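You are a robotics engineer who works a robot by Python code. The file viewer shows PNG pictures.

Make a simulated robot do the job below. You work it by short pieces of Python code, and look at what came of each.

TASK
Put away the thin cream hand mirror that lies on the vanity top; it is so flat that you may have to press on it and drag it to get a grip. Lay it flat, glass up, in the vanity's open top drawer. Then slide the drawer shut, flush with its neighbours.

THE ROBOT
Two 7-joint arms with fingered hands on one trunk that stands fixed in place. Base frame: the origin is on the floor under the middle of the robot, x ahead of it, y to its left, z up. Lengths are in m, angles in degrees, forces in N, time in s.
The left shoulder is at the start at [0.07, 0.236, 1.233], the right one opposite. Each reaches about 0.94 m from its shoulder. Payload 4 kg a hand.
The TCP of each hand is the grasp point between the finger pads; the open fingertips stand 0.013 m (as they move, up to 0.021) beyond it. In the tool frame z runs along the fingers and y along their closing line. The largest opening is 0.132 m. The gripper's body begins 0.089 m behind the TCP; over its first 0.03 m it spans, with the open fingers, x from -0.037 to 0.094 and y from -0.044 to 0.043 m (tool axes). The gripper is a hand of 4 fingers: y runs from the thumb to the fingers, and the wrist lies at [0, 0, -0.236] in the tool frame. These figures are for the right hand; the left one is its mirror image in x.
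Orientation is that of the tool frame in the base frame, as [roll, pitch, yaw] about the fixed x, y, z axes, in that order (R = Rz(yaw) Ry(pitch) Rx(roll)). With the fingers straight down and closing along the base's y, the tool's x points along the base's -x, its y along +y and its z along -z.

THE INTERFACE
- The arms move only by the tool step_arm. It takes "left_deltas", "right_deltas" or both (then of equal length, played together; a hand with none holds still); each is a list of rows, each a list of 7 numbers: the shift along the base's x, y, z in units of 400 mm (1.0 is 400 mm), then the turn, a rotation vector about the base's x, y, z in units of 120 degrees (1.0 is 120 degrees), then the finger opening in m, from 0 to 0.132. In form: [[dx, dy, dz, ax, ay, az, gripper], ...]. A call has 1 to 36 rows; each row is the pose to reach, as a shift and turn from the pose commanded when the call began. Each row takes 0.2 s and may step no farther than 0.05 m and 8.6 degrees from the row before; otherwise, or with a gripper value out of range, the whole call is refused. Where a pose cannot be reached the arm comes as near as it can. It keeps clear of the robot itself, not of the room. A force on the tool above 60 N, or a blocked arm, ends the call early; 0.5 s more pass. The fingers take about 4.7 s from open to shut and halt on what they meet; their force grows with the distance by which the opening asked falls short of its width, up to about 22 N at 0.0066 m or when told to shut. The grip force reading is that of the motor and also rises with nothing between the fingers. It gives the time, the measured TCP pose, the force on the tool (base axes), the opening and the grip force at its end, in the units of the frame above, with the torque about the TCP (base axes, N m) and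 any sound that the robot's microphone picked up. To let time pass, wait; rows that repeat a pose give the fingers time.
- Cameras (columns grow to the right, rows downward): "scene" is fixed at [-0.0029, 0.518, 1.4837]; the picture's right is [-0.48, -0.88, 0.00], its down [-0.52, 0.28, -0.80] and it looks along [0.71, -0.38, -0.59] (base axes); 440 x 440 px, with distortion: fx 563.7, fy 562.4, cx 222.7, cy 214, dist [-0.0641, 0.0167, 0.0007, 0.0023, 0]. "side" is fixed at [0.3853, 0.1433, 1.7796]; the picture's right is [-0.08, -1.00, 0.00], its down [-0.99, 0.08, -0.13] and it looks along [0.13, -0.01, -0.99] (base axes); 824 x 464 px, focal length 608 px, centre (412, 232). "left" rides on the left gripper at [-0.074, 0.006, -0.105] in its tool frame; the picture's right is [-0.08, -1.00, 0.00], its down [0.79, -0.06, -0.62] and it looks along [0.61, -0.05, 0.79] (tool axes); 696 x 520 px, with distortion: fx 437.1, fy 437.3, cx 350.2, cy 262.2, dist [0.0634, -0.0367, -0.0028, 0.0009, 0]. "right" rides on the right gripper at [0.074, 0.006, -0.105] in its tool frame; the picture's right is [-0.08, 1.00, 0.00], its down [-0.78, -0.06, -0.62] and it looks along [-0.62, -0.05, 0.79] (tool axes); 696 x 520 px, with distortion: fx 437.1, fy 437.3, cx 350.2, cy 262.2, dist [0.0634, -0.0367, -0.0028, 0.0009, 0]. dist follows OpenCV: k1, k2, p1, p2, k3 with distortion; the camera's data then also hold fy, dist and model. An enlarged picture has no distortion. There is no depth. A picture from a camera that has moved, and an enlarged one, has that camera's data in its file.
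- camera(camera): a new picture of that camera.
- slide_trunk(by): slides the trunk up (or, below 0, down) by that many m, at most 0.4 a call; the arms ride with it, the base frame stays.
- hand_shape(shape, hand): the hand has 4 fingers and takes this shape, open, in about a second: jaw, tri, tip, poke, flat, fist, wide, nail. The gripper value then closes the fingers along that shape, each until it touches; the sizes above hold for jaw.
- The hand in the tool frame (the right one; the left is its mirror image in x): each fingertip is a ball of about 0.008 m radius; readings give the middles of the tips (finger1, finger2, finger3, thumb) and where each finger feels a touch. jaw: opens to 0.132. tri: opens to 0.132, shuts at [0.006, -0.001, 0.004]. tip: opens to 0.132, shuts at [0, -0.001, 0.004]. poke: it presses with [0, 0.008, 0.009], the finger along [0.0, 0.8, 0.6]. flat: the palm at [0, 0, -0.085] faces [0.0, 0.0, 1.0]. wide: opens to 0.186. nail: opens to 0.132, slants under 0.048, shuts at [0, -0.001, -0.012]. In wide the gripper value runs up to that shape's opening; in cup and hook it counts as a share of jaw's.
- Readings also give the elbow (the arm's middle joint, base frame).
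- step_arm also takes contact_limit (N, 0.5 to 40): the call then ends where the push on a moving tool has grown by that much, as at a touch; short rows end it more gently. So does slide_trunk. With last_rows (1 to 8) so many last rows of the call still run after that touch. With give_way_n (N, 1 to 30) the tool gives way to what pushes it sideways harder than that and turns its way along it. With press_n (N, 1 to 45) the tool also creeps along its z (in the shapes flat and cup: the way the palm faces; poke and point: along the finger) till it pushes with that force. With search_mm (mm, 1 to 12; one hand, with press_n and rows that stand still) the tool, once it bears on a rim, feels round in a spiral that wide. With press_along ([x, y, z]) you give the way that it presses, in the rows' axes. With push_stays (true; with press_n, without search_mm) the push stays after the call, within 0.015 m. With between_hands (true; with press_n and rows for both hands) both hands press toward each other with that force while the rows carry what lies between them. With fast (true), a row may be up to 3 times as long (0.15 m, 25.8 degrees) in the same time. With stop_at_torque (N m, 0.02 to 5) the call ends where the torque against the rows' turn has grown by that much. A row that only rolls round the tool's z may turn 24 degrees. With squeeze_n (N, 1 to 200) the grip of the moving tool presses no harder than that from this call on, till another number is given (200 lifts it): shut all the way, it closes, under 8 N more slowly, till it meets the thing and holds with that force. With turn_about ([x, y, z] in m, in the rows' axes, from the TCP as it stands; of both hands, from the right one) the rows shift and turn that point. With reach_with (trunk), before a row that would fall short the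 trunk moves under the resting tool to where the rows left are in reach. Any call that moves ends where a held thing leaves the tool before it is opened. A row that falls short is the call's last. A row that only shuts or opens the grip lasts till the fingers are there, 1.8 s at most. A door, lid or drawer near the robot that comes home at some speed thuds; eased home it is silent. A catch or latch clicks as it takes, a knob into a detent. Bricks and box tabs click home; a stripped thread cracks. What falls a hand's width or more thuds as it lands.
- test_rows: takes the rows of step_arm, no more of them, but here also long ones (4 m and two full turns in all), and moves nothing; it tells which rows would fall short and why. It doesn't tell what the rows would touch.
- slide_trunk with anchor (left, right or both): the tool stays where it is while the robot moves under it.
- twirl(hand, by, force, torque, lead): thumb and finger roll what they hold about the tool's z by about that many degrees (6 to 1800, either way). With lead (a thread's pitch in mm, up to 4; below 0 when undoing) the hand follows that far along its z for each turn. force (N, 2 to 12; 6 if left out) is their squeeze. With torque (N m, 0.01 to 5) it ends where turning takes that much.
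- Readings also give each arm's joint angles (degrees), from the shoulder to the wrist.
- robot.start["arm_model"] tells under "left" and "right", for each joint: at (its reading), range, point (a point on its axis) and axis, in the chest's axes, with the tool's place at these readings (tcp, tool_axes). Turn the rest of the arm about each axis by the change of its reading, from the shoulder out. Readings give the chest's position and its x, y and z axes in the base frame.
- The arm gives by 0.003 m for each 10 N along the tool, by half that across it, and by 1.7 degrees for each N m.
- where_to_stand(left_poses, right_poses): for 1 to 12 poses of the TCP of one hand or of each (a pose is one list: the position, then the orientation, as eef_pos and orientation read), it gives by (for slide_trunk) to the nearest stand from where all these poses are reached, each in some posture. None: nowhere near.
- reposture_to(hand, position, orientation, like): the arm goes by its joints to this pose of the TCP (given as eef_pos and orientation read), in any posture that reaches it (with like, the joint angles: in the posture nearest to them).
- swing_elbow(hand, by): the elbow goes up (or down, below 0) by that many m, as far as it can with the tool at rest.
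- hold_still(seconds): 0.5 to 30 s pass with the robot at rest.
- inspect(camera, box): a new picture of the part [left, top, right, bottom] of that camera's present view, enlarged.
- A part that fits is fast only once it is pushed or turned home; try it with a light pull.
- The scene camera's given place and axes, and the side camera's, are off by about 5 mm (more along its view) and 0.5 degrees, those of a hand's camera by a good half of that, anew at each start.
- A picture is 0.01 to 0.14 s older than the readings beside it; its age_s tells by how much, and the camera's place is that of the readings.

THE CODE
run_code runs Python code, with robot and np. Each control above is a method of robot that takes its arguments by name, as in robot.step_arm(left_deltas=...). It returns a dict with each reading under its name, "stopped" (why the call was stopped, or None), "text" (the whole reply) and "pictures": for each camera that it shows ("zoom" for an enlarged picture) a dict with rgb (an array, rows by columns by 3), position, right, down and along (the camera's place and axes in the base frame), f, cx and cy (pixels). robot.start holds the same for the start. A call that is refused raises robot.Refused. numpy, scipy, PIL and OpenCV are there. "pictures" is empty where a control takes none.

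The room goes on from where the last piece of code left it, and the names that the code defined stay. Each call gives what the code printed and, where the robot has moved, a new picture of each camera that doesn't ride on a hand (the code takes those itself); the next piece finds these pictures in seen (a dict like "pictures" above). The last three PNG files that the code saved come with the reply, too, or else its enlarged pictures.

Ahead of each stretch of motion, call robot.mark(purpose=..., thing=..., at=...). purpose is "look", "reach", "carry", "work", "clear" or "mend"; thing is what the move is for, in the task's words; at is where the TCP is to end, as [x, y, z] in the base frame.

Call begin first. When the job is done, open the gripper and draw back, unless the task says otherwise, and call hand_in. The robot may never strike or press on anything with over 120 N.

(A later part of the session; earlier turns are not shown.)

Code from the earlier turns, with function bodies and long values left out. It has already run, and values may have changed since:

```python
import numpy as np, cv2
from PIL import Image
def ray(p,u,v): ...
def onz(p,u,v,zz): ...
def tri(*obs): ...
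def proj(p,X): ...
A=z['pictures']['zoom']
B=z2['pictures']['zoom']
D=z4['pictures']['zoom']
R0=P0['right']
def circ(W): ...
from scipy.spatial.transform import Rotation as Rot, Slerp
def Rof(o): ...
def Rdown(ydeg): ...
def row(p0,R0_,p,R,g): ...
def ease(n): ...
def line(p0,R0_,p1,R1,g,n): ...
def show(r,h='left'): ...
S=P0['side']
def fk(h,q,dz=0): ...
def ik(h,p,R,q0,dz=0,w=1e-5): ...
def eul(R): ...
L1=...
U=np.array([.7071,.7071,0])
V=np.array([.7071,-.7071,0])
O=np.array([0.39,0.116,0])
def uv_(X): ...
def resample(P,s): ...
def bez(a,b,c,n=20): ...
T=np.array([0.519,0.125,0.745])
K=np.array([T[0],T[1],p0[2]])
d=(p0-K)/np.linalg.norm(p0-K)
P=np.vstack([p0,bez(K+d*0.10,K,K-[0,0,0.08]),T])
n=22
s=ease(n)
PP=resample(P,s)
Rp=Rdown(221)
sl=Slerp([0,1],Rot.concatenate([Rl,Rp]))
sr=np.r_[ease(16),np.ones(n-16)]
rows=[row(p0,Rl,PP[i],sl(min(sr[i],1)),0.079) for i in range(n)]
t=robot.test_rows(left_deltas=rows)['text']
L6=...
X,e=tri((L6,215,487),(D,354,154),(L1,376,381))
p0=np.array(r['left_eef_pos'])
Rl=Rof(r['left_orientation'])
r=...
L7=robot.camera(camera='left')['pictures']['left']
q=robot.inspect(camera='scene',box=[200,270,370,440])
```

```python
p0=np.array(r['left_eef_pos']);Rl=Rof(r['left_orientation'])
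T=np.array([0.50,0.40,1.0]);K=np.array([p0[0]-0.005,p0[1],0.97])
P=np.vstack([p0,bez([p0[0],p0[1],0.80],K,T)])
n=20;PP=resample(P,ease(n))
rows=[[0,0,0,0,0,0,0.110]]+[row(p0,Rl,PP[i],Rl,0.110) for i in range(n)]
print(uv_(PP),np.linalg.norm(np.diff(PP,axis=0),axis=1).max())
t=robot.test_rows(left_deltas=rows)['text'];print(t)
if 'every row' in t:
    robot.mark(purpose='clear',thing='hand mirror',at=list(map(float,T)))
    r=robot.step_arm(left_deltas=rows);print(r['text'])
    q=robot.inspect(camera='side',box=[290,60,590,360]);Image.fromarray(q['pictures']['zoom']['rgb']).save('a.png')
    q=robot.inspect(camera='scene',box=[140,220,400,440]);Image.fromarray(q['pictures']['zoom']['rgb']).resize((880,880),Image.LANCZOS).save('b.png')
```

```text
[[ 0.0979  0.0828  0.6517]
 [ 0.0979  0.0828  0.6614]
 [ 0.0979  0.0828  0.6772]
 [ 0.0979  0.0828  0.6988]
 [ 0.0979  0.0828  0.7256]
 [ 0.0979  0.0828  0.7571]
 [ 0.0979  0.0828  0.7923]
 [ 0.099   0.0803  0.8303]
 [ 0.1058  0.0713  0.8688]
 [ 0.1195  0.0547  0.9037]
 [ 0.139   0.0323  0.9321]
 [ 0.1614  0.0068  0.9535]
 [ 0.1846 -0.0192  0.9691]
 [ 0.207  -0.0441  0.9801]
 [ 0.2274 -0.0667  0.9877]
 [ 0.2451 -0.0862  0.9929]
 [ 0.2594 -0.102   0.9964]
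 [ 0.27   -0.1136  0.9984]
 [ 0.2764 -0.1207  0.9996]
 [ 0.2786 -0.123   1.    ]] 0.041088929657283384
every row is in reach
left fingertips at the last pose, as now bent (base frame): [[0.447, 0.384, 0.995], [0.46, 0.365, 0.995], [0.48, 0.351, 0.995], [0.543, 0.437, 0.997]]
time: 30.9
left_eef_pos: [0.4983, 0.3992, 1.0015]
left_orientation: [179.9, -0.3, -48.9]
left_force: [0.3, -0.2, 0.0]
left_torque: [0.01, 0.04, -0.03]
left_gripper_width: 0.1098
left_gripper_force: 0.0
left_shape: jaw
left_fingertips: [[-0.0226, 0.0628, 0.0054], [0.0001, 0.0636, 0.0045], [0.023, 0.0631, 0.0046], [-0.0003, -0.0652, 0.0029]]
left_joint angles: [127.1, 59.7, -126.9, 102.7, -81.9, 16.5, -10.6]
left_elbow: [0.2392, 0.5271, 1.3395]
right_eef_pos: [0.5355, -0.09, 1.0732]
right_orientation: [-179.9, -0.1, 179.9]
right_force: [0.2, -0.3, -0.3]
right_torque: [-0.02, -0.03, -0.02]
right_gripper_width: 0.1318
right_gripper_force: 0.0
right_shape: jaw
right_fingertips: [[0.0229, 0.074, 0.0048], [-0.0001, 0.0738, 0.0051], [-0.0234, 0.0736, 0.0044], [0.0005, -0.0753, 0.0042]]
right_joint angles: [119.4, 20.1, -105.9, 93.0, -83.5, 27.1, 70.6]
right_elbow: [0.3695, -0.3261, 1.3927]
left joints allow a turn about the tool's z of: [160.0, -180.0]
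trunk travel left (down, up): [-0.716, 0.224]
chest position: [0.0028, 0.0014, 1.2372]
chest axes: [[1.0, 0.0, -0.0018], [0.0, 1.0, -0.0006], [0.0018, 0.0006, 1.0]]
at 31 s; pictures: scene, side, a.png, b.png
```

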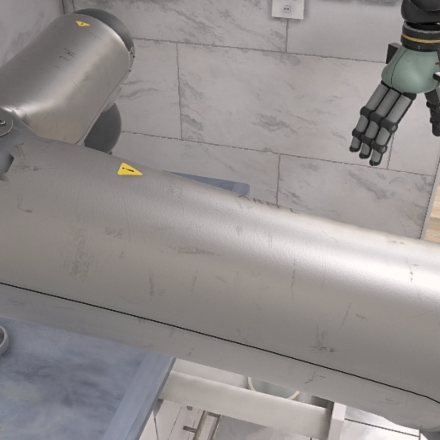

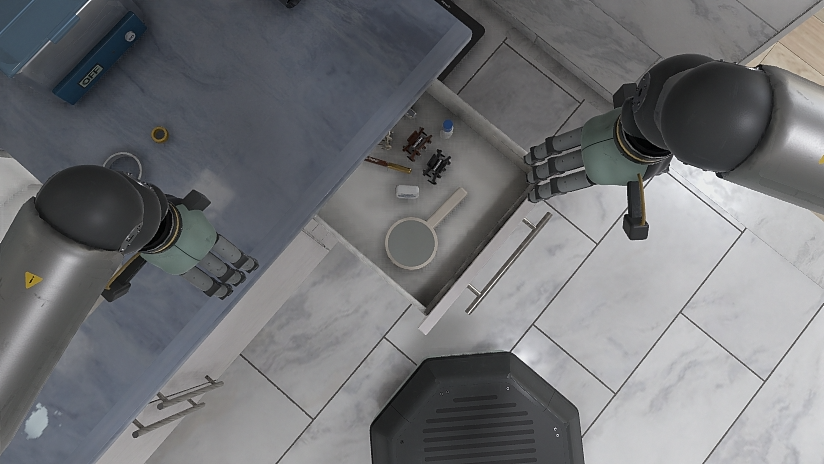

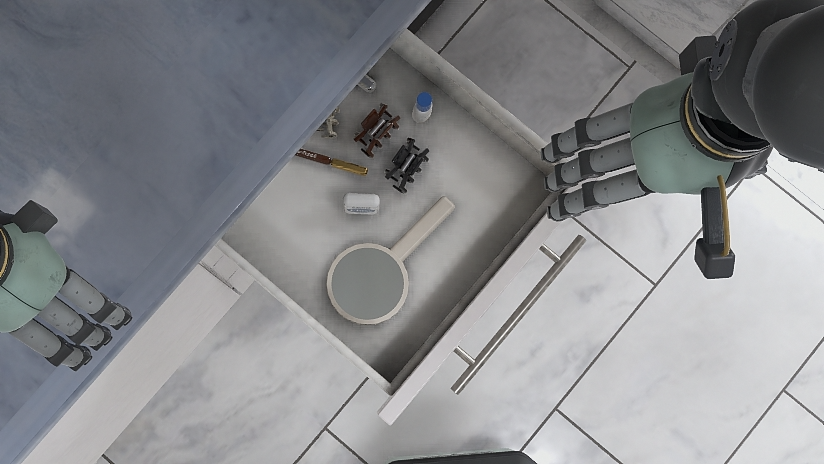

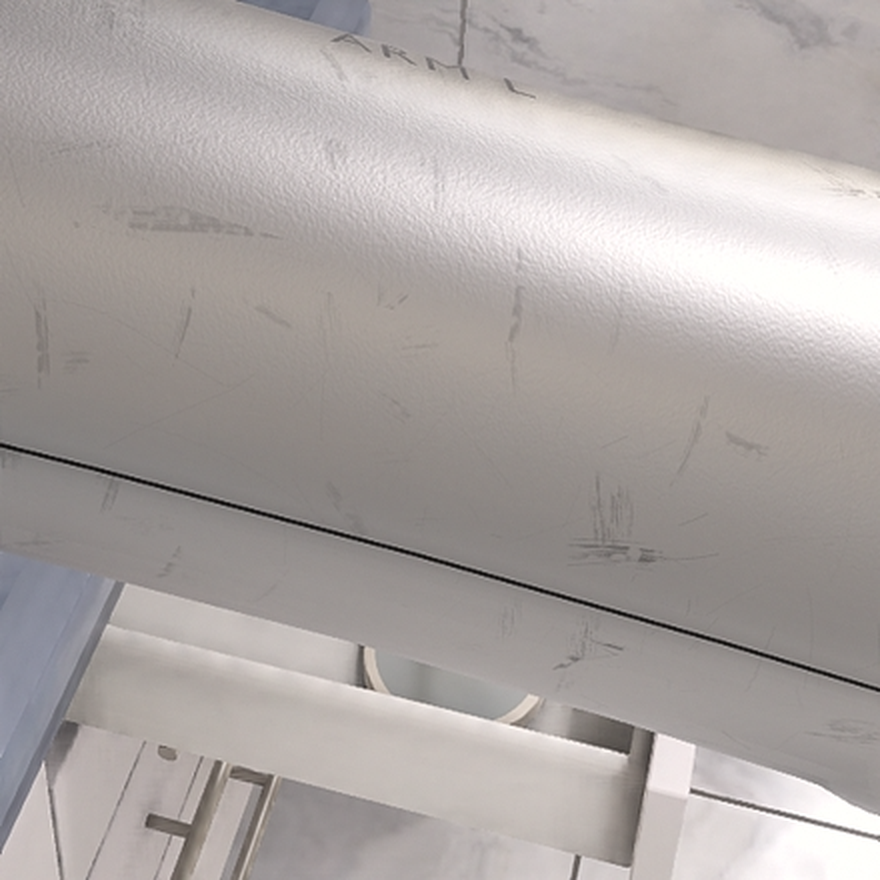

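```python
def onv(p,a,b,v):
    o,d=ray(p,a,b);return o+d*(v-(o-O)@V)/(d@V)
def onu(p,a,b,u):
    o,d=ray(p,a,b);return o+d*(u-(o-O)@U)/(d@U)
print(uv_(onv(D,47/2,770/2,-0.035)),uv_(onv(D,57/2,878/2,-0.035)))
print('post top drawer',uv_(onz(D,708/2,680/2,0.661)),uv_(onz(D,770/2,690/2,0.661)))
print('lower post',uv_(onv(D,147/2,822/2,0.08)),uv_(onv(D,198/2,830/2,0.08)))
print(uv_(onz(B,255,281,0.1)),uv_(onz(S,241,354,0.1)))
def W_(u,v,zz): return O+U*u+V*v+np.array([0,0,zz])
def Rtilt(t):
    t=np.radians(t);zz=U*np.sin(t)-np.array([0,0,1])*np.cos(t);y=U*np.cos(t)+np.array([0,0,1])*np.sin(t);return Rot.from_matrix(np.c_[np.cross(y,zz),y,zz])
pr=np.array(r['right_eef_pos']);Rr=Rof(r['right_orientation'])
for tl in (50,55,60):
    Rt=Rtilt(tl)
    print(tl,robot.test_rows(right_deltas=[row(pr,Rr,W_(-0.07,0.165,0.725),Rt,0.0),row(pr,Rr,W_(-0.04,0.165,0.703),Rt,0),row(pr,Rr,W_(0.1,0.165,0.703),Rt,0),row(pr,Rr,W_(0.25,0.165,0.703),Rt,0)])['text'])
    q=np.array(r['right_joint angles'])
    for X in (W_(-0.07,0.165,0.725),W_(0.1,0.165,0.703),W_(0.25,0.165,0.703)):
        q,e=ik('right',X,Rt,q);print(q.round(),round(e,4),fk('right',q)[2][[3,5]].round(2))
```

```text
[ 0.2897 -0.035   0.6111] [ 0.2919 -0.035   0.5084]
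post top drawer [-0.0349  0.0811  0.661 ] [-0.0662  0.084   0.661 ]
lower post [0.2849 0.08   0.3925] [0.2503 0.08   0.3991]
[ 0.2985 -0.0054  0.1   ] [ 0.2985 -0.4075  0.1   ]
50 every row is in reach
right fingertips at the last pose, as now bent (base frame): [[0.703, 0.228, 0.757], [0.719, 0.212, 0.757], [0.735, 0.196, 0.757], [0.651, 0.144, 0.643]]
[  56.   47. -117.  113.   15.  -31.   62.] 0.0 [[ 0.28 -0.47  1.08]
 [ 0.33 -0.18  0.88]]
[  57.   23. -107.   85.   -0.  -27.   76.] 0.0 [[ 0.34 -0.35  1.04]
 [ 0.45 -0.06  0.85]]
[  58.   -3. -102.   44.   -9.  -11.   79.] 0.0 [[ 0.36 -0.19  1.04]
 [ 0.56  0.05  0.85]]
55 every row is in reach
right fingertips at the last pose, as now bent (base frame): [[0.699, 0.225, 0.761], [0.715, 0.209, 0.761], [0.732, 0.192, 0.761], [0.655, 0.148, 0.639]]
[  51.   48. -115.  111.   23.  -26.   56.] 0.0 [[ 0.26 -0.47  1.06]
 [ 0.32 -0.19  0.86]]
[  53.   24. -105.   84.    8.  -24.   69.] 0.0 [[ 0.33 -0.35  1.03]
 [ 0.44 -0.07  0.84]]
[  55.   -2. -100.   45.   -2.  -10.   74.] 0.0 [[ 0.35 -0.2   1.03]
 [ 0.55  0.04  0.84]]
60 every row is in reach
right fingertips at the last pose, as now bent (base frame): [[0.695, 0.221, 0.765], [0.712, 0.205, 0.765], [0.728, 0.189, 0.765], [0.659, 0.152, 0.636]]
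[  45.   48. -112.  108.   28.  -20.   51.] 0.0 [[ 0.24 -0.48  1.05]
 [ 0.31 -0.19  0.84]]
[  49.   25. -103.   82.   14.  -20.   63.] 0.0 [[ 0.31 -0.35  1.01]
 [ 0.43 -0.07  0.82]]
[ 52.  -1. -98.  44.   4.  -7.  70.] 0.0 [[ 0.34 -0.2   1.01]
 [ 0.54  0.03  0.82]]
at 31 s; pictures: scene, side
```

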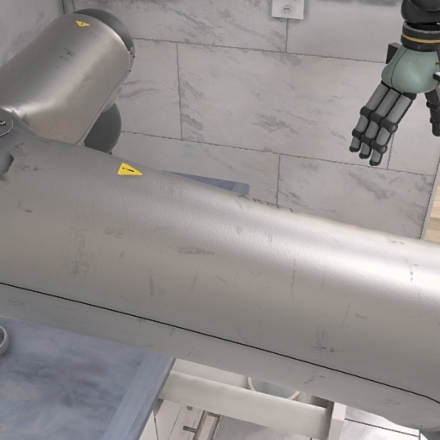

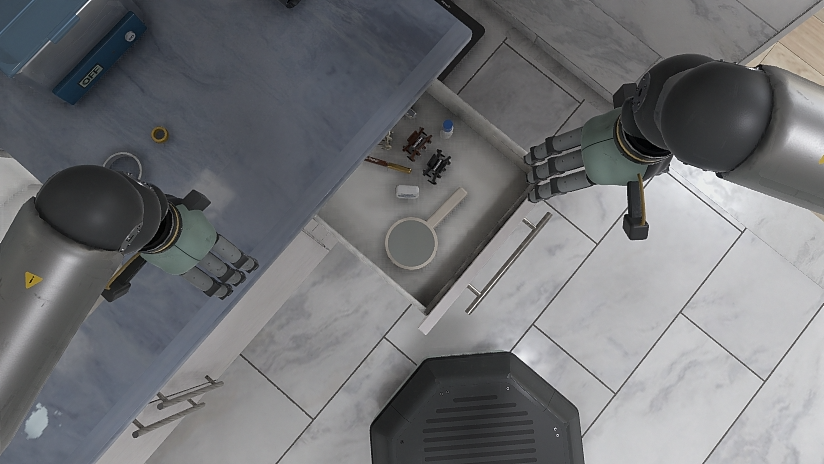

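```python
Rt=Rtilt(62)
for v in (0.14,0.165):
    print(robot.test_rows(right_deltas=[row(pr,Rr,W_(-0.07,v,0.725),Rt,0.0),row(pr,Rr,W_(-0.04,v,0.703),Rt,0),row(pr,Rr,W_(0.1,v,0.703),Rt,0),row(pr,Rr,W_(0.27,v,0.703),Rt,0),row(pr,Rr,W_(0.295,v,0.703),Rt,0)])['text'])
    for dz in (0,-0.06):
        q,e=ik('right',W_(0.29,v,0.703),Rt,np.array([52,-1,-98,44,4,-7,70.]),dz);print(dz,q.round(),round(e,4))
# underside of the top, from the right camera
Rn=robot.camera(camera='right')['pictures']['right']
print(uv_(onu(R0,461,290,0.234)),uv_(onu(R0,455,322,0.232)), uv_(onu(R0,299,137,-0.008)),uv_(onu(R0,287,126,-0.026)))
print(uv_(tri((R0,299,137),(L1,390,407))[0]),uv_(tri((R0,299,137),(L1,390,407),(D,367,137))[0]))
q=robot.inspect(camera='right',box=[270,0,630,380]);Image.fromarray(q['pictures']['zoom']['rgb']).save('a.png')
Ln=robot.camera(camera='left')['pictures']['left'];Image.fromarray(Ln['rgb']).save('b.png')
```

```text
right hand would fall short: row 5 (row 5: the arm would meet the robot's body; short by 0.005 m and 0.0 degrees; the last pose is in reach with the trunk moved by -0.1 m; with reach_with the robot looks for a place from which the rows are in reach)
right fingertips at the last pose, as now bent (base frame): [[0.708, 0.269, 0.766], [0.724, 0.253, 0.766], [0.741, 0.237, 0.766], [0.674, 0.203, 0.635]]
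0 [ 50. -16. -97.  20.   6.   2.  70.] 0.0
-0.06 [ 56.  -4. -96.  47.   1. -12.  71.] 0.0
right hand would fall short: row 5 (row 5: the arm would meet the robot's body; short by 0.009 m and 0.0 degrees; the last pose is in reach with the trunk moved by -0.15 m; with reach_with the robot looks for a place from which the rows are in reach)
right fingertips at the last pose, as now bent (base frame): [[0.726, 0.251, 0.766], [0.742, 0.235, 0.766], [0.758, 0.219, 0.766], [0.692, 0.185, 0.635]]
0 [ 49. -19. -81.  10.   0.   9.  54.] 0.0016
-0.06 [ 56.  -3. -96.  45.   1.  -9.  71.] 0.0
[0.234  0.37   0.7887] [0.232  0.3877 0.8293] [-0.008   0.3789  0.6958] [-0.026   0.3765  0.6983]
[-0.0133  0.3671  0.726 ] [-0.0155  0.3666  0.7121]
at 31 s; pictures: scene, side, a.png, b.png
```

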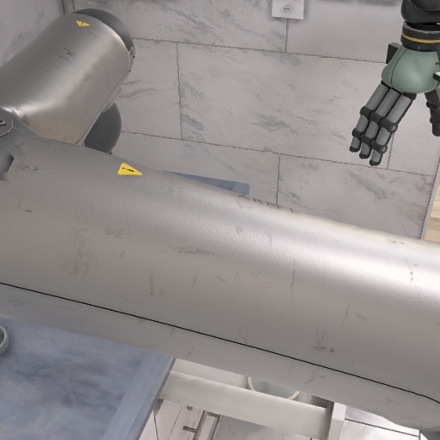

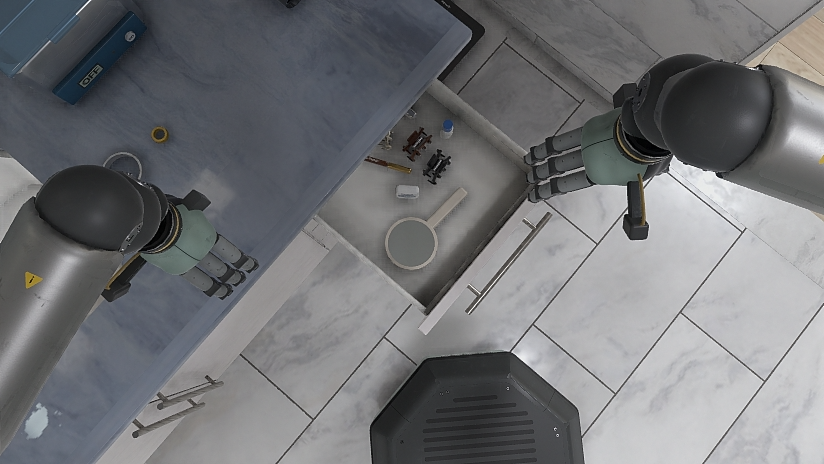

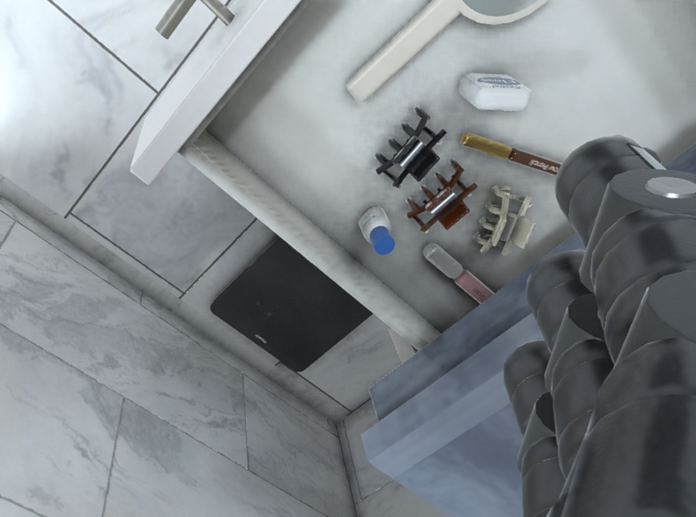

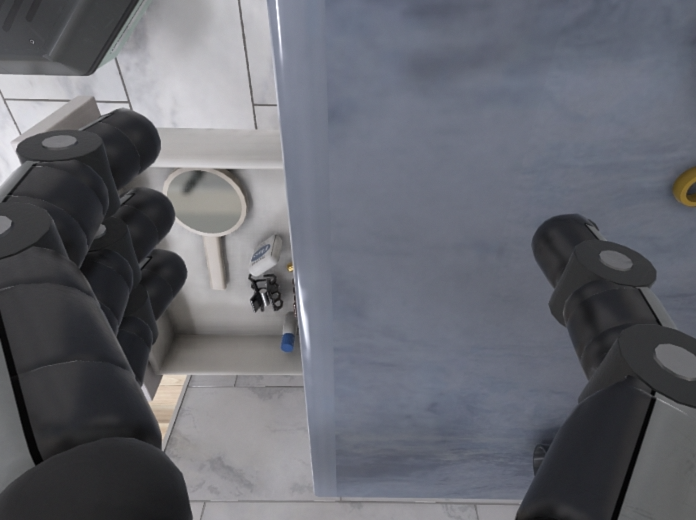

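```python
Rt=Rtilt(64);T=W_(-0.075,0.16,0.715)
robot.mark(purpose='reach',thing='top drawer',at=list(map(float,T)))
r=robot.slide_trunk(by=-0.07);print(r['stopped'],r['left_eef_pos'],r['right_eef_pos'])
pr=np.array(r['right_eef_pos']);Rr=Rof(r['right_orientation'])
n=22;s=ease(n);PP=resample(bez(pr,W_(-0.15,0.18,0.80),T),s)
sl=Slerp([0,1],Rot.concatenate([Rr,Rt]))
rows=[row(pr,Rr,PP[i],sl(min(s[i],1)),0.0) for i in range(n)]
for i in range(n):
    g=max(0,0.132*(1-((i+1)*0.2)/4.7));th=PP[i]+sl(min(s[i],1)).apply([0,-0.01-g/2,0.004]);print(uv_(PP[i]),uv_(th)) if i>12 else None
t=robot.test_rows(right_deltas=rows+[row(pr,Rr,W_(-0.04,0.16,0.70),Rt,0),row(pr,Rr,W_(0.295,0.16,0.70),Rt,0)])['text'];print(t)
if 'every row' in t:
    r=robot.step_arm(right_deltas=rows);show(r,'right')
    R8=robot.camera(camera='right')['pictures']['right'];Image.fromarray(R8['rgb']).save('a.png')
```

```text
None [0.4978, 0.3995, 0.9299] [0.5346, -0.0886, 1.0046]
[-0.1056  0.1825  0.7987] [-0.1272  0.1901  0.7698]
[-0.1039  0.177   0.7794] [-0.1222  0.1824  0.7511]
[-0.1002  0.1722  0.7622] [-0.1152  0.1758  0.735 ]
[-0.0951  0.1682  0.7474] [-0.1072  0.1705  0.7216]
[-0.0893  0.165   0.7354] [-0.0989  0.1663  0.7115]
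[-0.0837  0.1627  0.7263] [-0.091   0.1634  0.7045]
[-0.079   0.1612  0.72  ] [-0.0845  0.1614  0.7005]
[-0.076   0.1603  0.7163] [-0.08    0.1604  0.6992]
[-0.075  0.16   0.715] [-0.0776  0.16    0.7005]
every row is in reach
right fingertips at the last pose, as now bent (base frame): [[0.722, 0.252, 0.763], [0.738, 0.236, 0.763], [0.754, 0.22, 0.763], [0.691, 0.189, 0.63]]
stopped None t 37.9
  right_eef_pos [0.4492, -0.0519, 0.7138]
  right_orientation [116.2, 0.2, 135.1]
  right_force [0.6, 0.3, -0.3]
  right_torque [0.0, 0.0, -0.01]
  right_gripper_width 0.0
  right_gripper_force 3.3
  right_shape jaw
  right_fingertips [[0.023, 0.0007, 0.0042], [0.0, 0.0056, 0.0059], [-0.0234, 0.0007, 0.0039], [-0.0002, -0.0076, 0.0028]]
  right_joint angles [49.0, 52.5, -115.2, 116.8, 32.4, -21.1, 48.2]
  right_elbow [0.2409, -0.495, 1.0046]
at 38 s; pictures: scene, side, a.png
```

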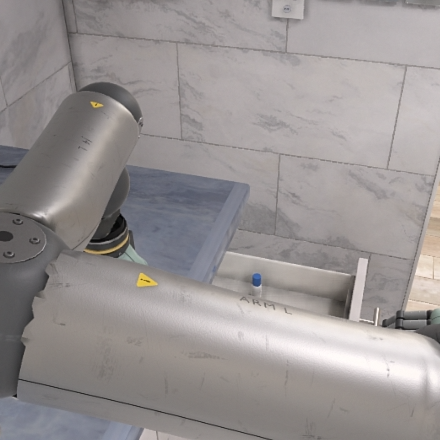

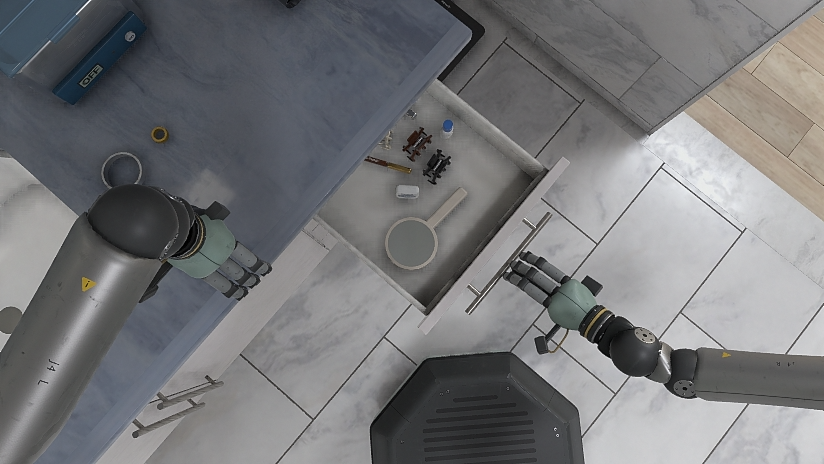

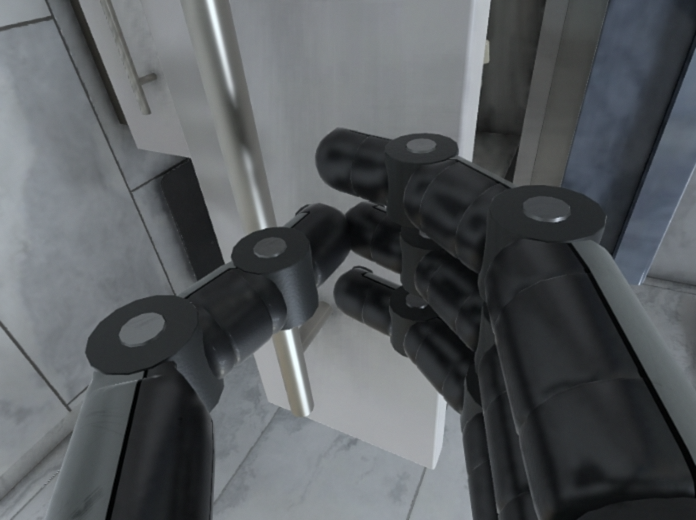

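```python
S2=seen['side']
X,e=tri((R8,428,468),(S2,570,162));print('front top far outer',uv_(X),e)
X,e=tri((R8,302,413),(S2,550,213),(R0,310,22));print('bar far',uv_(X),e)
for u in (-0.025,-0.03):
    print([uv_(onu(R8,a,b,u)) for a,b in [(473,0),(460,120),(428,468)]])
    print([uv_(onu(R8,a,b,u-0.036)) for a,b in [(205,0),(255,200),(302,413)]])
print('counter',[uv_(onu(R8,a,b,0.235)) for a,b in [(610,0),(563,170),(690,0),(620,240)]])
print(uv_(r['right_eef_pos']))
a=onz(S2,425,334,0.72);b=onz(S2,570,162,0.72);print(uv_(a),uv_(b))
```

```text
front top far outer [-0.0292  0.3614  0.7293] [0.0029, 0.0029]
bar far [-0.0652  0.284   0.6715] [0.0043, 0.0052, 0.0009]
[array([-0.025 ,  0.1101,  0.7317]), array([-0.025 ,  0.1437,  0.7311]), array([-0.025 ,  0.3762,  0.7282])]
[array([-0.061 ,  0.104 ,  0.6675]), array([-0.061 ,  0.1657,  0.6679]), array([-0.061 ,  0.3018,  0.6652])]
[array([-0.03  ,  0.1093,  0.7329]), array([-0.03  ,  0.1417,  0.7323]), array([-0.03  ,  0.3662,  0.7295])]
[array([-0.066 ,  0.1033,  0.6721]), array([-0.066 ,  0.1621,  0.6724]), array([-0.066 ,  0.2918,  0.6699])]
counter [array([0.235 , 0.1519, 0.7657]), array([0.235 , 0.2816, 0.7635]), array([0.235 , 0.1526, 0.8128]), array([0.235 , 0.3436, 0.8241])]
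[-0.0769  0.1606  0.7138]
[-0.0246 -0.0359  0.72  ] [-0.0271  0.3632  0.72  ]
at 38 s; pictures: none, as the robot has not moved
```

```python
pr=np.array(r['right_eef_pos']);Rr=Rof(r['right_orientation'])
def ontool(a,b,x):
    o,d=ray(R8,a,b);o=Rr.inv().apply(o-pr);d=Rr.inv().apply(d);return o+d*(x-o[0])/d[0]
J_={}
for n,(a,b,a2,b2,x) in dict(dip=(421,146,457,150,.032),pip=(547,208,605,222,.033),tdip=(269,246,308,246,.011),tpip=(142,329,193,322,.012)).items():
    c=ontool(a,b,x);J_[n]=(c,np.linalg.norm(ontool(a2,b2,x)-c));print(n,c.round(4),J_[n][1].round(4))
J_['body']=(np.array([0,0.043,-0.089]),0);J_['ttip']=(np.array([0,-0.0076,0.003]),0.01)
print('apron corner',[uv_(onz(R0,a,b,0.765)) for a,b in [(461,290),(515,246)]])
for tl in (55,64,72):
  for zt in (0.695,0.70,0.705):
    Rm=Rtilt(tl);res={}
    for n,(c,rad) in J_.items():
        w=uv_(W_(0.276,0.16,zt)+Rm.apply(c))
        res[n]=(round(np.hypot(max(0.25-w[0],0),max(0.765-w[2],0))-rad,3),round(np.hypot(w[0]-0.254,w[2]-0.671)-rad-0.006,3))
    print(tl,zt,'apron',min(v[0] for v in res.values()),'bar',min(v[1] for v in res.values()))
```

```text
dip [ 0.032   0.0188 -0.0133] 0.0079
pip [ 0.033   0.0352 -0.0433] 0.0084
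tdip [ 0.011  -0.0184 -0.0175] 0.0098
tpip [ 0.012  -0.0394 -0.0445] 0.0098
apron corner [array([0.2537, 0.3808, 0.765 ]), array([0.2486, 0.2957, 0.765 ])]
55 0.695 apron 0.008 bar 0.003
55 0.7 apron 0.003 bar 0.008
55 0.705 apron -0.002 bar 0.013
64 0.695 apron 0.011 bar -0.001
64 0.7 apron 0.006 bar 0.004
64 0.705 apron 0.001 bar 0.009
72 0.695 apron 0.015 bar -0.004
72 0.7 apron 0.01 bar 0.001
72 0.705 apron 0.006 bar 0.006
at 38 s; pictures: none, as the robot has not moved
```

```python
robot.mark(purpose='reach',thing='top drawer',at=list(map(float,W_(-0.061,0.161,0.668))))
way=[(-0.083,0.713),(-0.091,0.708),(-0.096,0.700),(-0.098,0.693),(-0.095,0.687),(-0.088,0.682),(-0.077,0.676),(-0.067,0.671),(-0.061,0.668)]
rows=[row(pr,Rr,W_(u,0.161,zz),Rt,0.032) for u,zz in way]
t=robot.test_rows(right_deltas=rows+[row(pr,Rr,W_(0.285,0.161,0.666),Rt,0.032)])['text'];print(t)
if 'every row' in t:
    r=robot.step_arm(right_deltas=rows);show(r,'right');print(uv_(r['right_eef_pos']))
    R9=robot.camera(camera='right')['pictures']['right'];Image.fromarray(R9['rgb']).save('a.png')
```

```text
every row is in reach
right fingertips at the last pose, as now bent (base frame): [[0.693, 0.223, 0.665], [0.712, 0.209, 0.669], [0.725, 0.19, 0.665], [0.706, 0.204, 0.657]]
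stopped None t 40.2
  right_eef_pos [0.4623, -0.041, 0.6692]
  right_orientation [115.8, 0.0, 135.1]
  right_force [0.3, 0.6, -0.2]
  right_torque [-0.02, 0.01, 0.0]
  right_gripper_width 0.0314
  right_gripper_force 0.1
  right_shape jaw
  right_fingertips [[0.023, 0.0245, 0.0046], [0.0003, 0.0237, 0.0045], [-0.0228, 0.0236, 0.005], [-0.0001, -0.0255, 0.0039]]
  right_joint angles [45.7, 46.3, -114.9, 106.5, 34.2, -17.3, 50.4]
  right_elbow [0.2453, -0.4672, 0.9776]
[-0.0599  0.1621  0.6692]
at 40 s; pictures: scene, side, a.png
```

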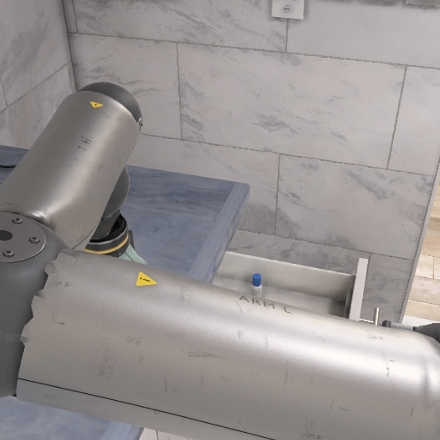

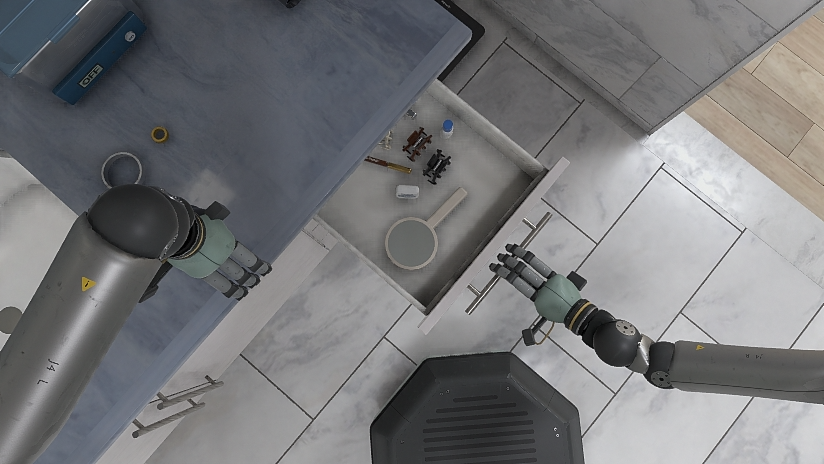

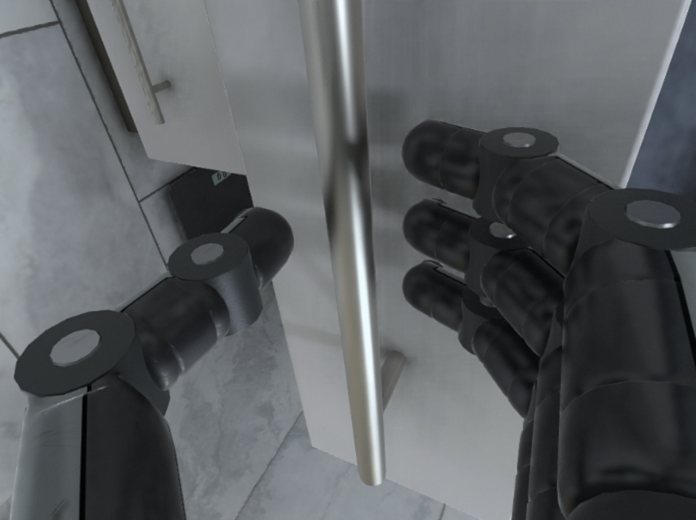

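```python
dirn=U+0.006*V
robot.mark(purpose='work',thing='top drawer',at=list(map(float,W_(0.268,0.163,0.665))))
steps=np.r_[0.004,0.004,0.003,0.003,0.004,0.006,0.008,0.010,0.012,[0.014]*13,0.012,0.010,0.007,0.005]
ds=np.cumsum(steps);print(len(ds),ds[-1])
rows=[list((dirn*d+np.array([0,0,-min(d*0.4,0.003)]))/0.4)+[0,0,0,0.032] for d in ds]
r=robot.step_arm(right_deltas=rows);print(r['text']);print(uv_(r['right_eef_pos']))
R10=robot.camera(camera='right')['pictures']['right'];Image.fromarray(R10['rgb']).save('a.png')
q=robot.inspect(camera='side',box=[270,40,510,280]);Image.fromarray(q['pictures']['zoom']['rgb']).save('b.png')
```

```text
26 0.27000000000000013
time: 45.9
left_eef_pos: [0.4996, 0.3988, 0.9294]
left_orientation: [179.9, -0.3, -48.9]
left_force: [-0.6, -0.4, -0.3]
left_torque: [0.0, -0.02, 0.0]
left_gripper_width: 0.1098
left_gripper_force: 0.1
left_shape: jaw
left_fingertips: [[-0.0226, 0.0628, 0.0054], [0.0001, 0.0636, 0.0045], [0.023, 0.0631, 0.0046], [-0.0003, -0.0652, 0.0029]]
left_joint angles: [127.6, 59.4, -127.9, 102.7, -81.2, 16.8, -10.4]
left_elbow: [0.2397, 0.5227, 1.2692]
right_eef_pos: [0.6528, 0.1475, 0.6653]
right_orientation: [115.8, 0.0, 135.1]
right_force: [-1.3, -1.7, -1.2]
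right_torque: [-0.01, -0.01, -0.01]
right_gripper_width: 0.0312
right_gripper_force: 0.1
right_shape: jaw
right_fingertips: [[0.0227, 0.023, 0.005], [0.0003, 0.0237, 0.0045], [-0.0228, 0.0236, 0.005], [-0.0001, -0.0255, 0.0039]]
right_touch: [[0.0217, 0.0235, 0.0153], -, [-0.0226, 0.0228, 0.0149], -]
right_joint angles: [52.4, 10.3, -101.5, 63.7, 11.7, -14.3, 69.0]
right_elbow: [0.3423, -0.2672, 0.9485]
right joints allow a turn about the tool's z of: [170.0, -280.0]
trunk travel left (down, up): [-0.646, 0.294]
chest position: [0.0026, 0.0001, 1.1669]
chest axes: [[1.0, 0.0, -0.0017], [0.0, 1.0, -0.0006], [0.0017, 0.0006, 1.0]]
[0.2081 0.1636 0.6653]
at 46 s; pictures: scene, side, a.png, b.png
```

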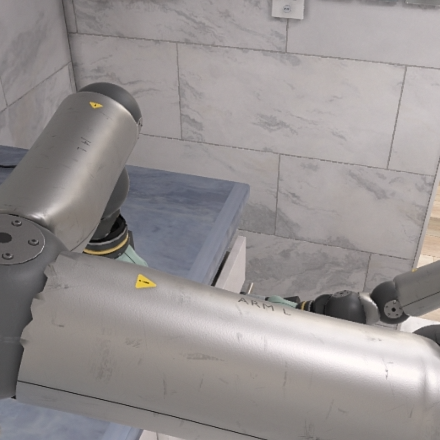

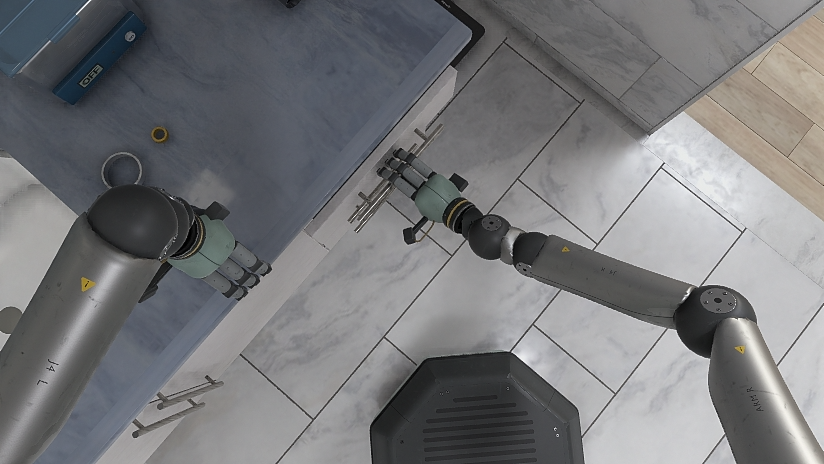

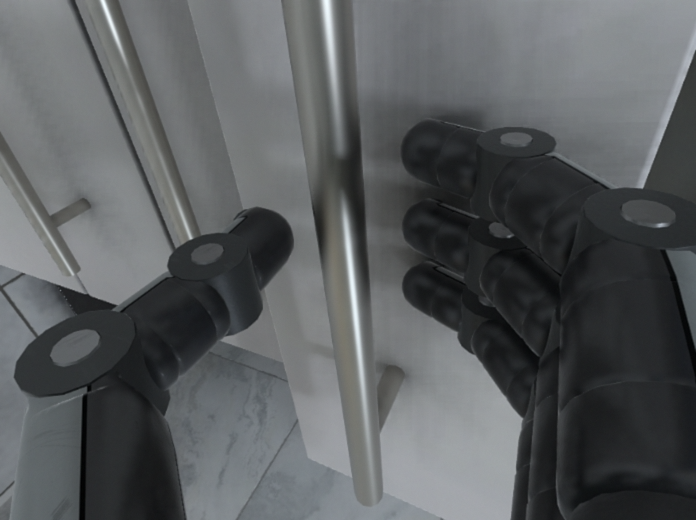

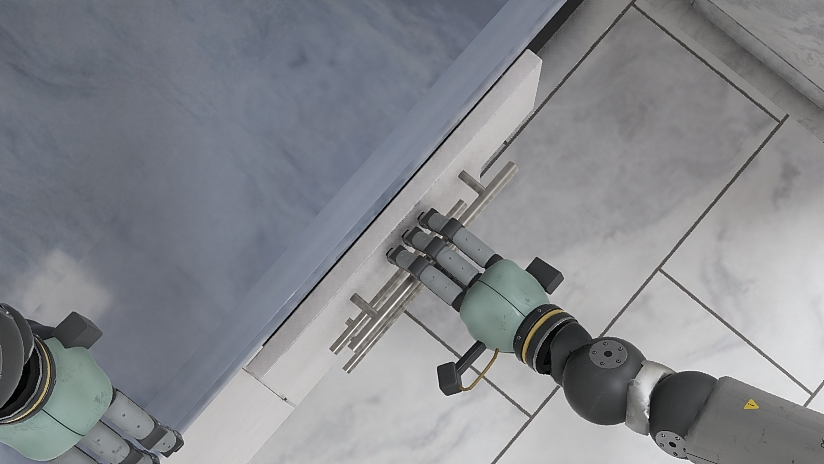

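```python
ds=np.cumsum([0.003]+[0.004]*6+[0.003]*16)
r=robot.step_arm(right_deltas=[list(dirn*d/0.4)+[0,0,0,0.032] for d in ds],contact_limit=8);print(r['text']);print(uv_(r['right_eef_pos']))
R11=robot.camera(camera='right')['pictures']['right'];Image.fromarray(R11['rgb']).save('a.png')
q=robot.inspect(camera='side',box=[270,130,450,280]);Image.fromarray(q['pictures']['zoom']['rgb']).save('b.png')
```

```text
time: 50.4
left_eef_pos: [0.4988, 0.3999, 0.931]
left_orientation: [179.9, -0.3, -48.9]
left_force: [0.4, 0.4, -0.5]
left_torque: [0.02, 0.0, -0.03]
left_gripper_width: 0.1098
left_gripper_force: 0.0
left_shape: jaw
left_fingertips: [[-0.0226, 0.0628, 0.0054], [0.0001, 0.0636, 0.0045], [0.023, 0.0631, 0.0046], [-0.0003, -0.0652, 0.0029]]
left_joint angles: [127.7, 59.5, -127.9, 102.8, -81.3, 16.8, -10.5]
left_elbow: [0.2366, 0.5202, 1.2703]
right_eef_pos: [0.697, 0.1904, 0.6646]
right_orientation: [115.7, 0.0, 135.1]
right_force: [-2.0, -3.1, -1.0]
right_torque: [0.04, -0.03, -0.07]
right_gripper_width: 0.0314
right_gripper_force: 0.1
right_shape: jaw
right_fingertips: [[0.0227, 0.023, 0.005], [0.0004, 0.0228, 0.0045], [-0.0228, 0.0228, 0.004], [-0.0001, -0.0255, 0.0039]]
right_touch: [-, [0.0005, 0.0216, 0.014], [-0.0246, 0.0231, 0.0137], -]
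right_joint angles: [52.8, -2.1, -99.6, 43.2, 8.2, -6.3, 71.3]
right_elbow: [0.3432, -0.1895, 0.9548]
right joints allow a turn about the tool's z of: [150.0, -290.0]
trunk travel left (down, up): [-0.646, 0.294]
chest position: [0.0025, 0.0002, 1.1671]
chest axes: [[1.0, 0.0001, -0.0016], [-0.0001, 1.0, -0.0007], [0.0016, 0.0007, 1.0]]
heard: click
stopped in row 20 (right hand): the force on the tool changed by as much as was asked; the commanded pose now lies on the row's line, as far along as the tool got
[0.2697 0.1645 0.6646]
at 50 s; pictures: scene, side, a.png, b.png
```

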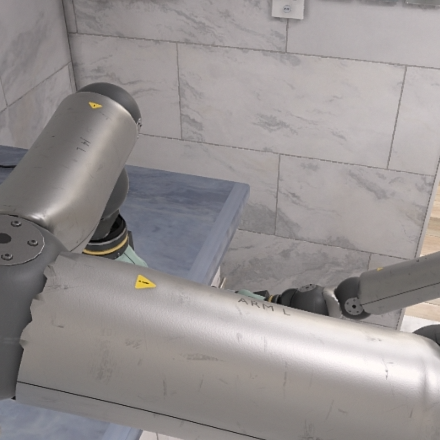

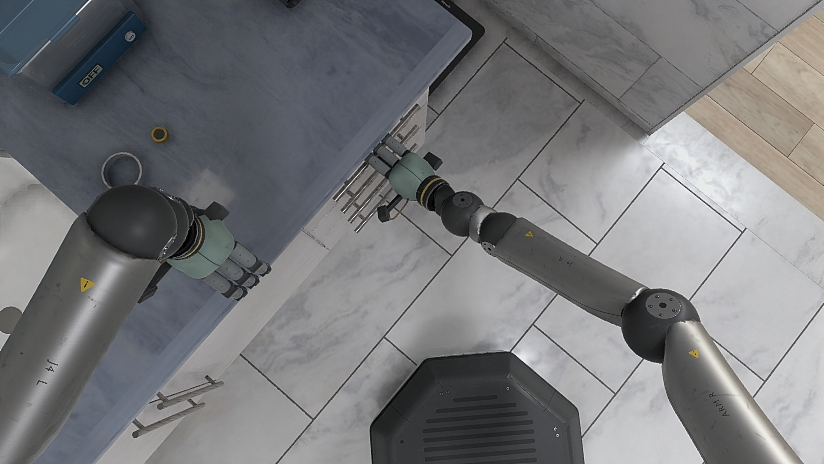

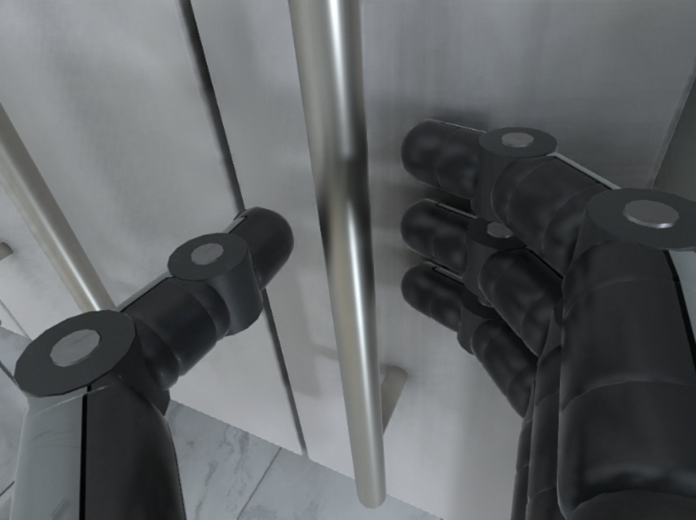

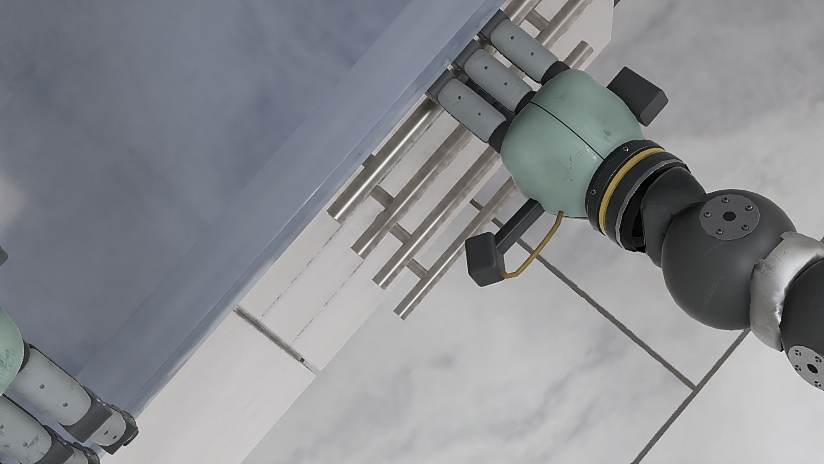

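```python
pr=np.array(r['right_eef_pos']);Rr=Rof(r['right_orientation'])
T=pr-Rr.apply([0,0,0.14])
robot.mark(purpose='clear',thing='top drawer',at=list(map(float,T)))
r=robot.step_arm(right_deltas=line(pr,Rr,T,Rr,0.032,9)[:3]+line(pr,Rr,T,Rr,0.07,9)[3:]);print(r['text'])
R12=robot.camera(camera='right')['pictures']['right'];Image.fromarray(R12['rgb']).save('a.png')
q=robot.inspect(camera='side',box=[290,80,470,260]);Z=q['pictures']['zoom'];Image.fromarray(Z['rgb']).save('b.png')
q=robot.inspect(camera='side',box=[290,170,430,250]);Z2=q['pictures']['zoom'];Image.fromarray(Z2['rgb']).save('c.png')
```

```text
time: 52.6
left_eef_pos: [0.4991, 0.3994, 0.9311]
left_orientation: [179.9, -0.3, -48.9]
left_force: [-0.1, -0.5, 0.6]
left_torque: [0.02, -0.02, 0.0]
left_gripper_width: 0.1098
left_gripper_force: 0.1
left_shape: jaw
left_fingertips: [[-0.0226, 0.0628, 0.0054], [0.0001, 0.0636, 0.0045], [0.023, 0.0631, 0.0046], [-0.0003, -0.0652, 0.0029]]
left_joint angles: [127.7, 59.5, -127.9, 102.8, -81.3, 16.8, -10.5]
left_elbow: [0.2366, 0.5202, 1.2703]
right_eef_pos: [0.6061, 0.1003, 0.7266]
right_orientation: [115.8, 0.0, 135.1]
right_force: [-0.2, 0.2, 0.7]
right_torque: [0.01, -0.02, -0.02]
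right_gripper_width: 0.0695
right_gripper_force: 0.1
right_shape: jaw
right_fingertips: [[0.0227, 0.0433, 0.0052], [-0.0004, 0.0435, 0.0044], [-0.0231, 0.0425, 0.0058], [0.0, -0.0438, 0.0042]]
right_joint angles: [55.6, 25.2, -101.3, 89.6, 11.3, -24.8, 66.4]
right_elbow: [0.3373, -0.3563, 0.9742]
right joints allow a turn about the tool's z of: [170.0, -270.0]
trunk travel left (down, up): [-0.646, 0.294]
chest position: [0.0026, -0.0, 1.1668]
chest axes: [[1.0, 0.0, -0.0017], [0.0, 1.0, -0.0005], [0.0017, 0.0005, 1.0]]
at 53 s; pictures: scene, side, a.png, b.png, c.png
```

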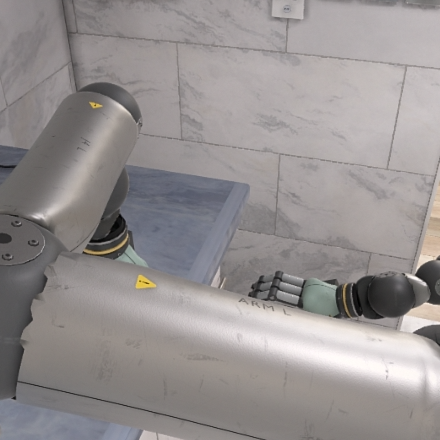

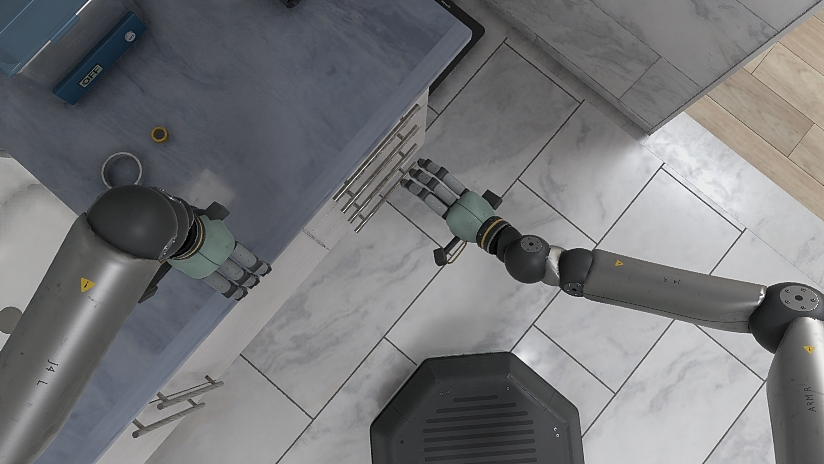

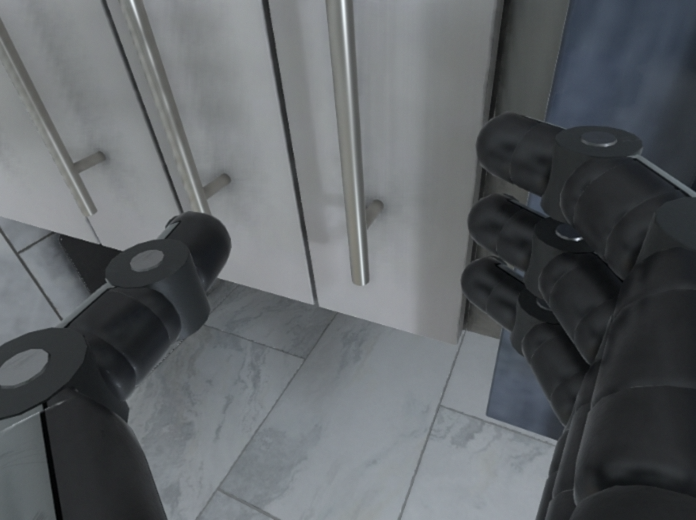

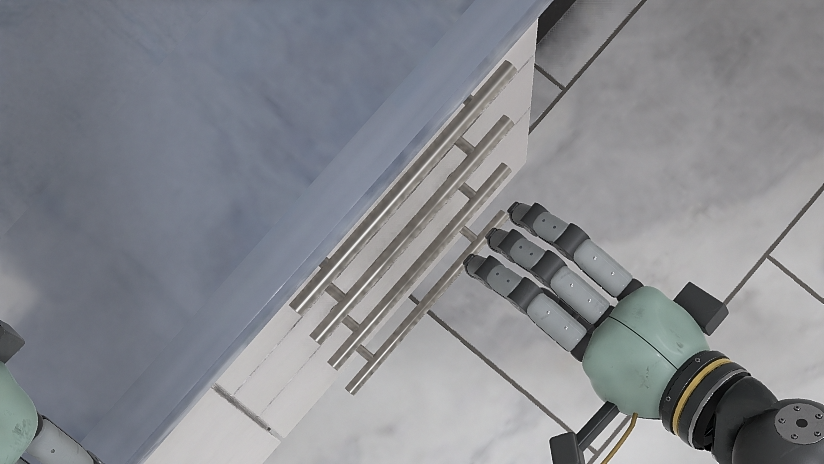

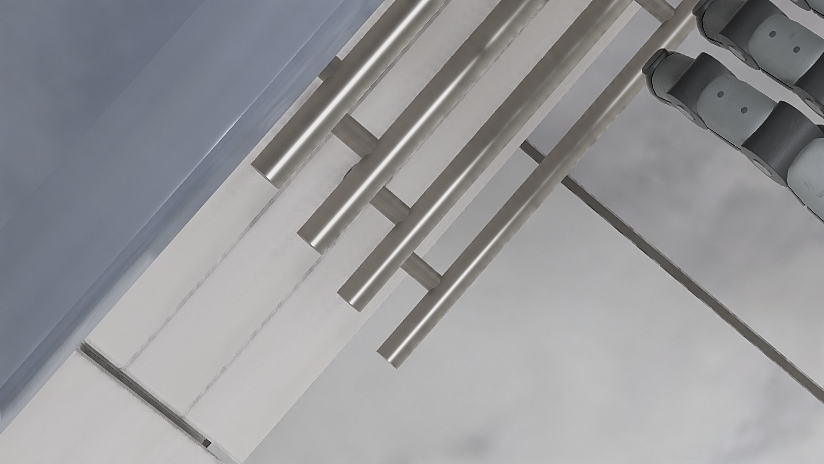

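Request:
hand_in()

```text
Handed in.
```

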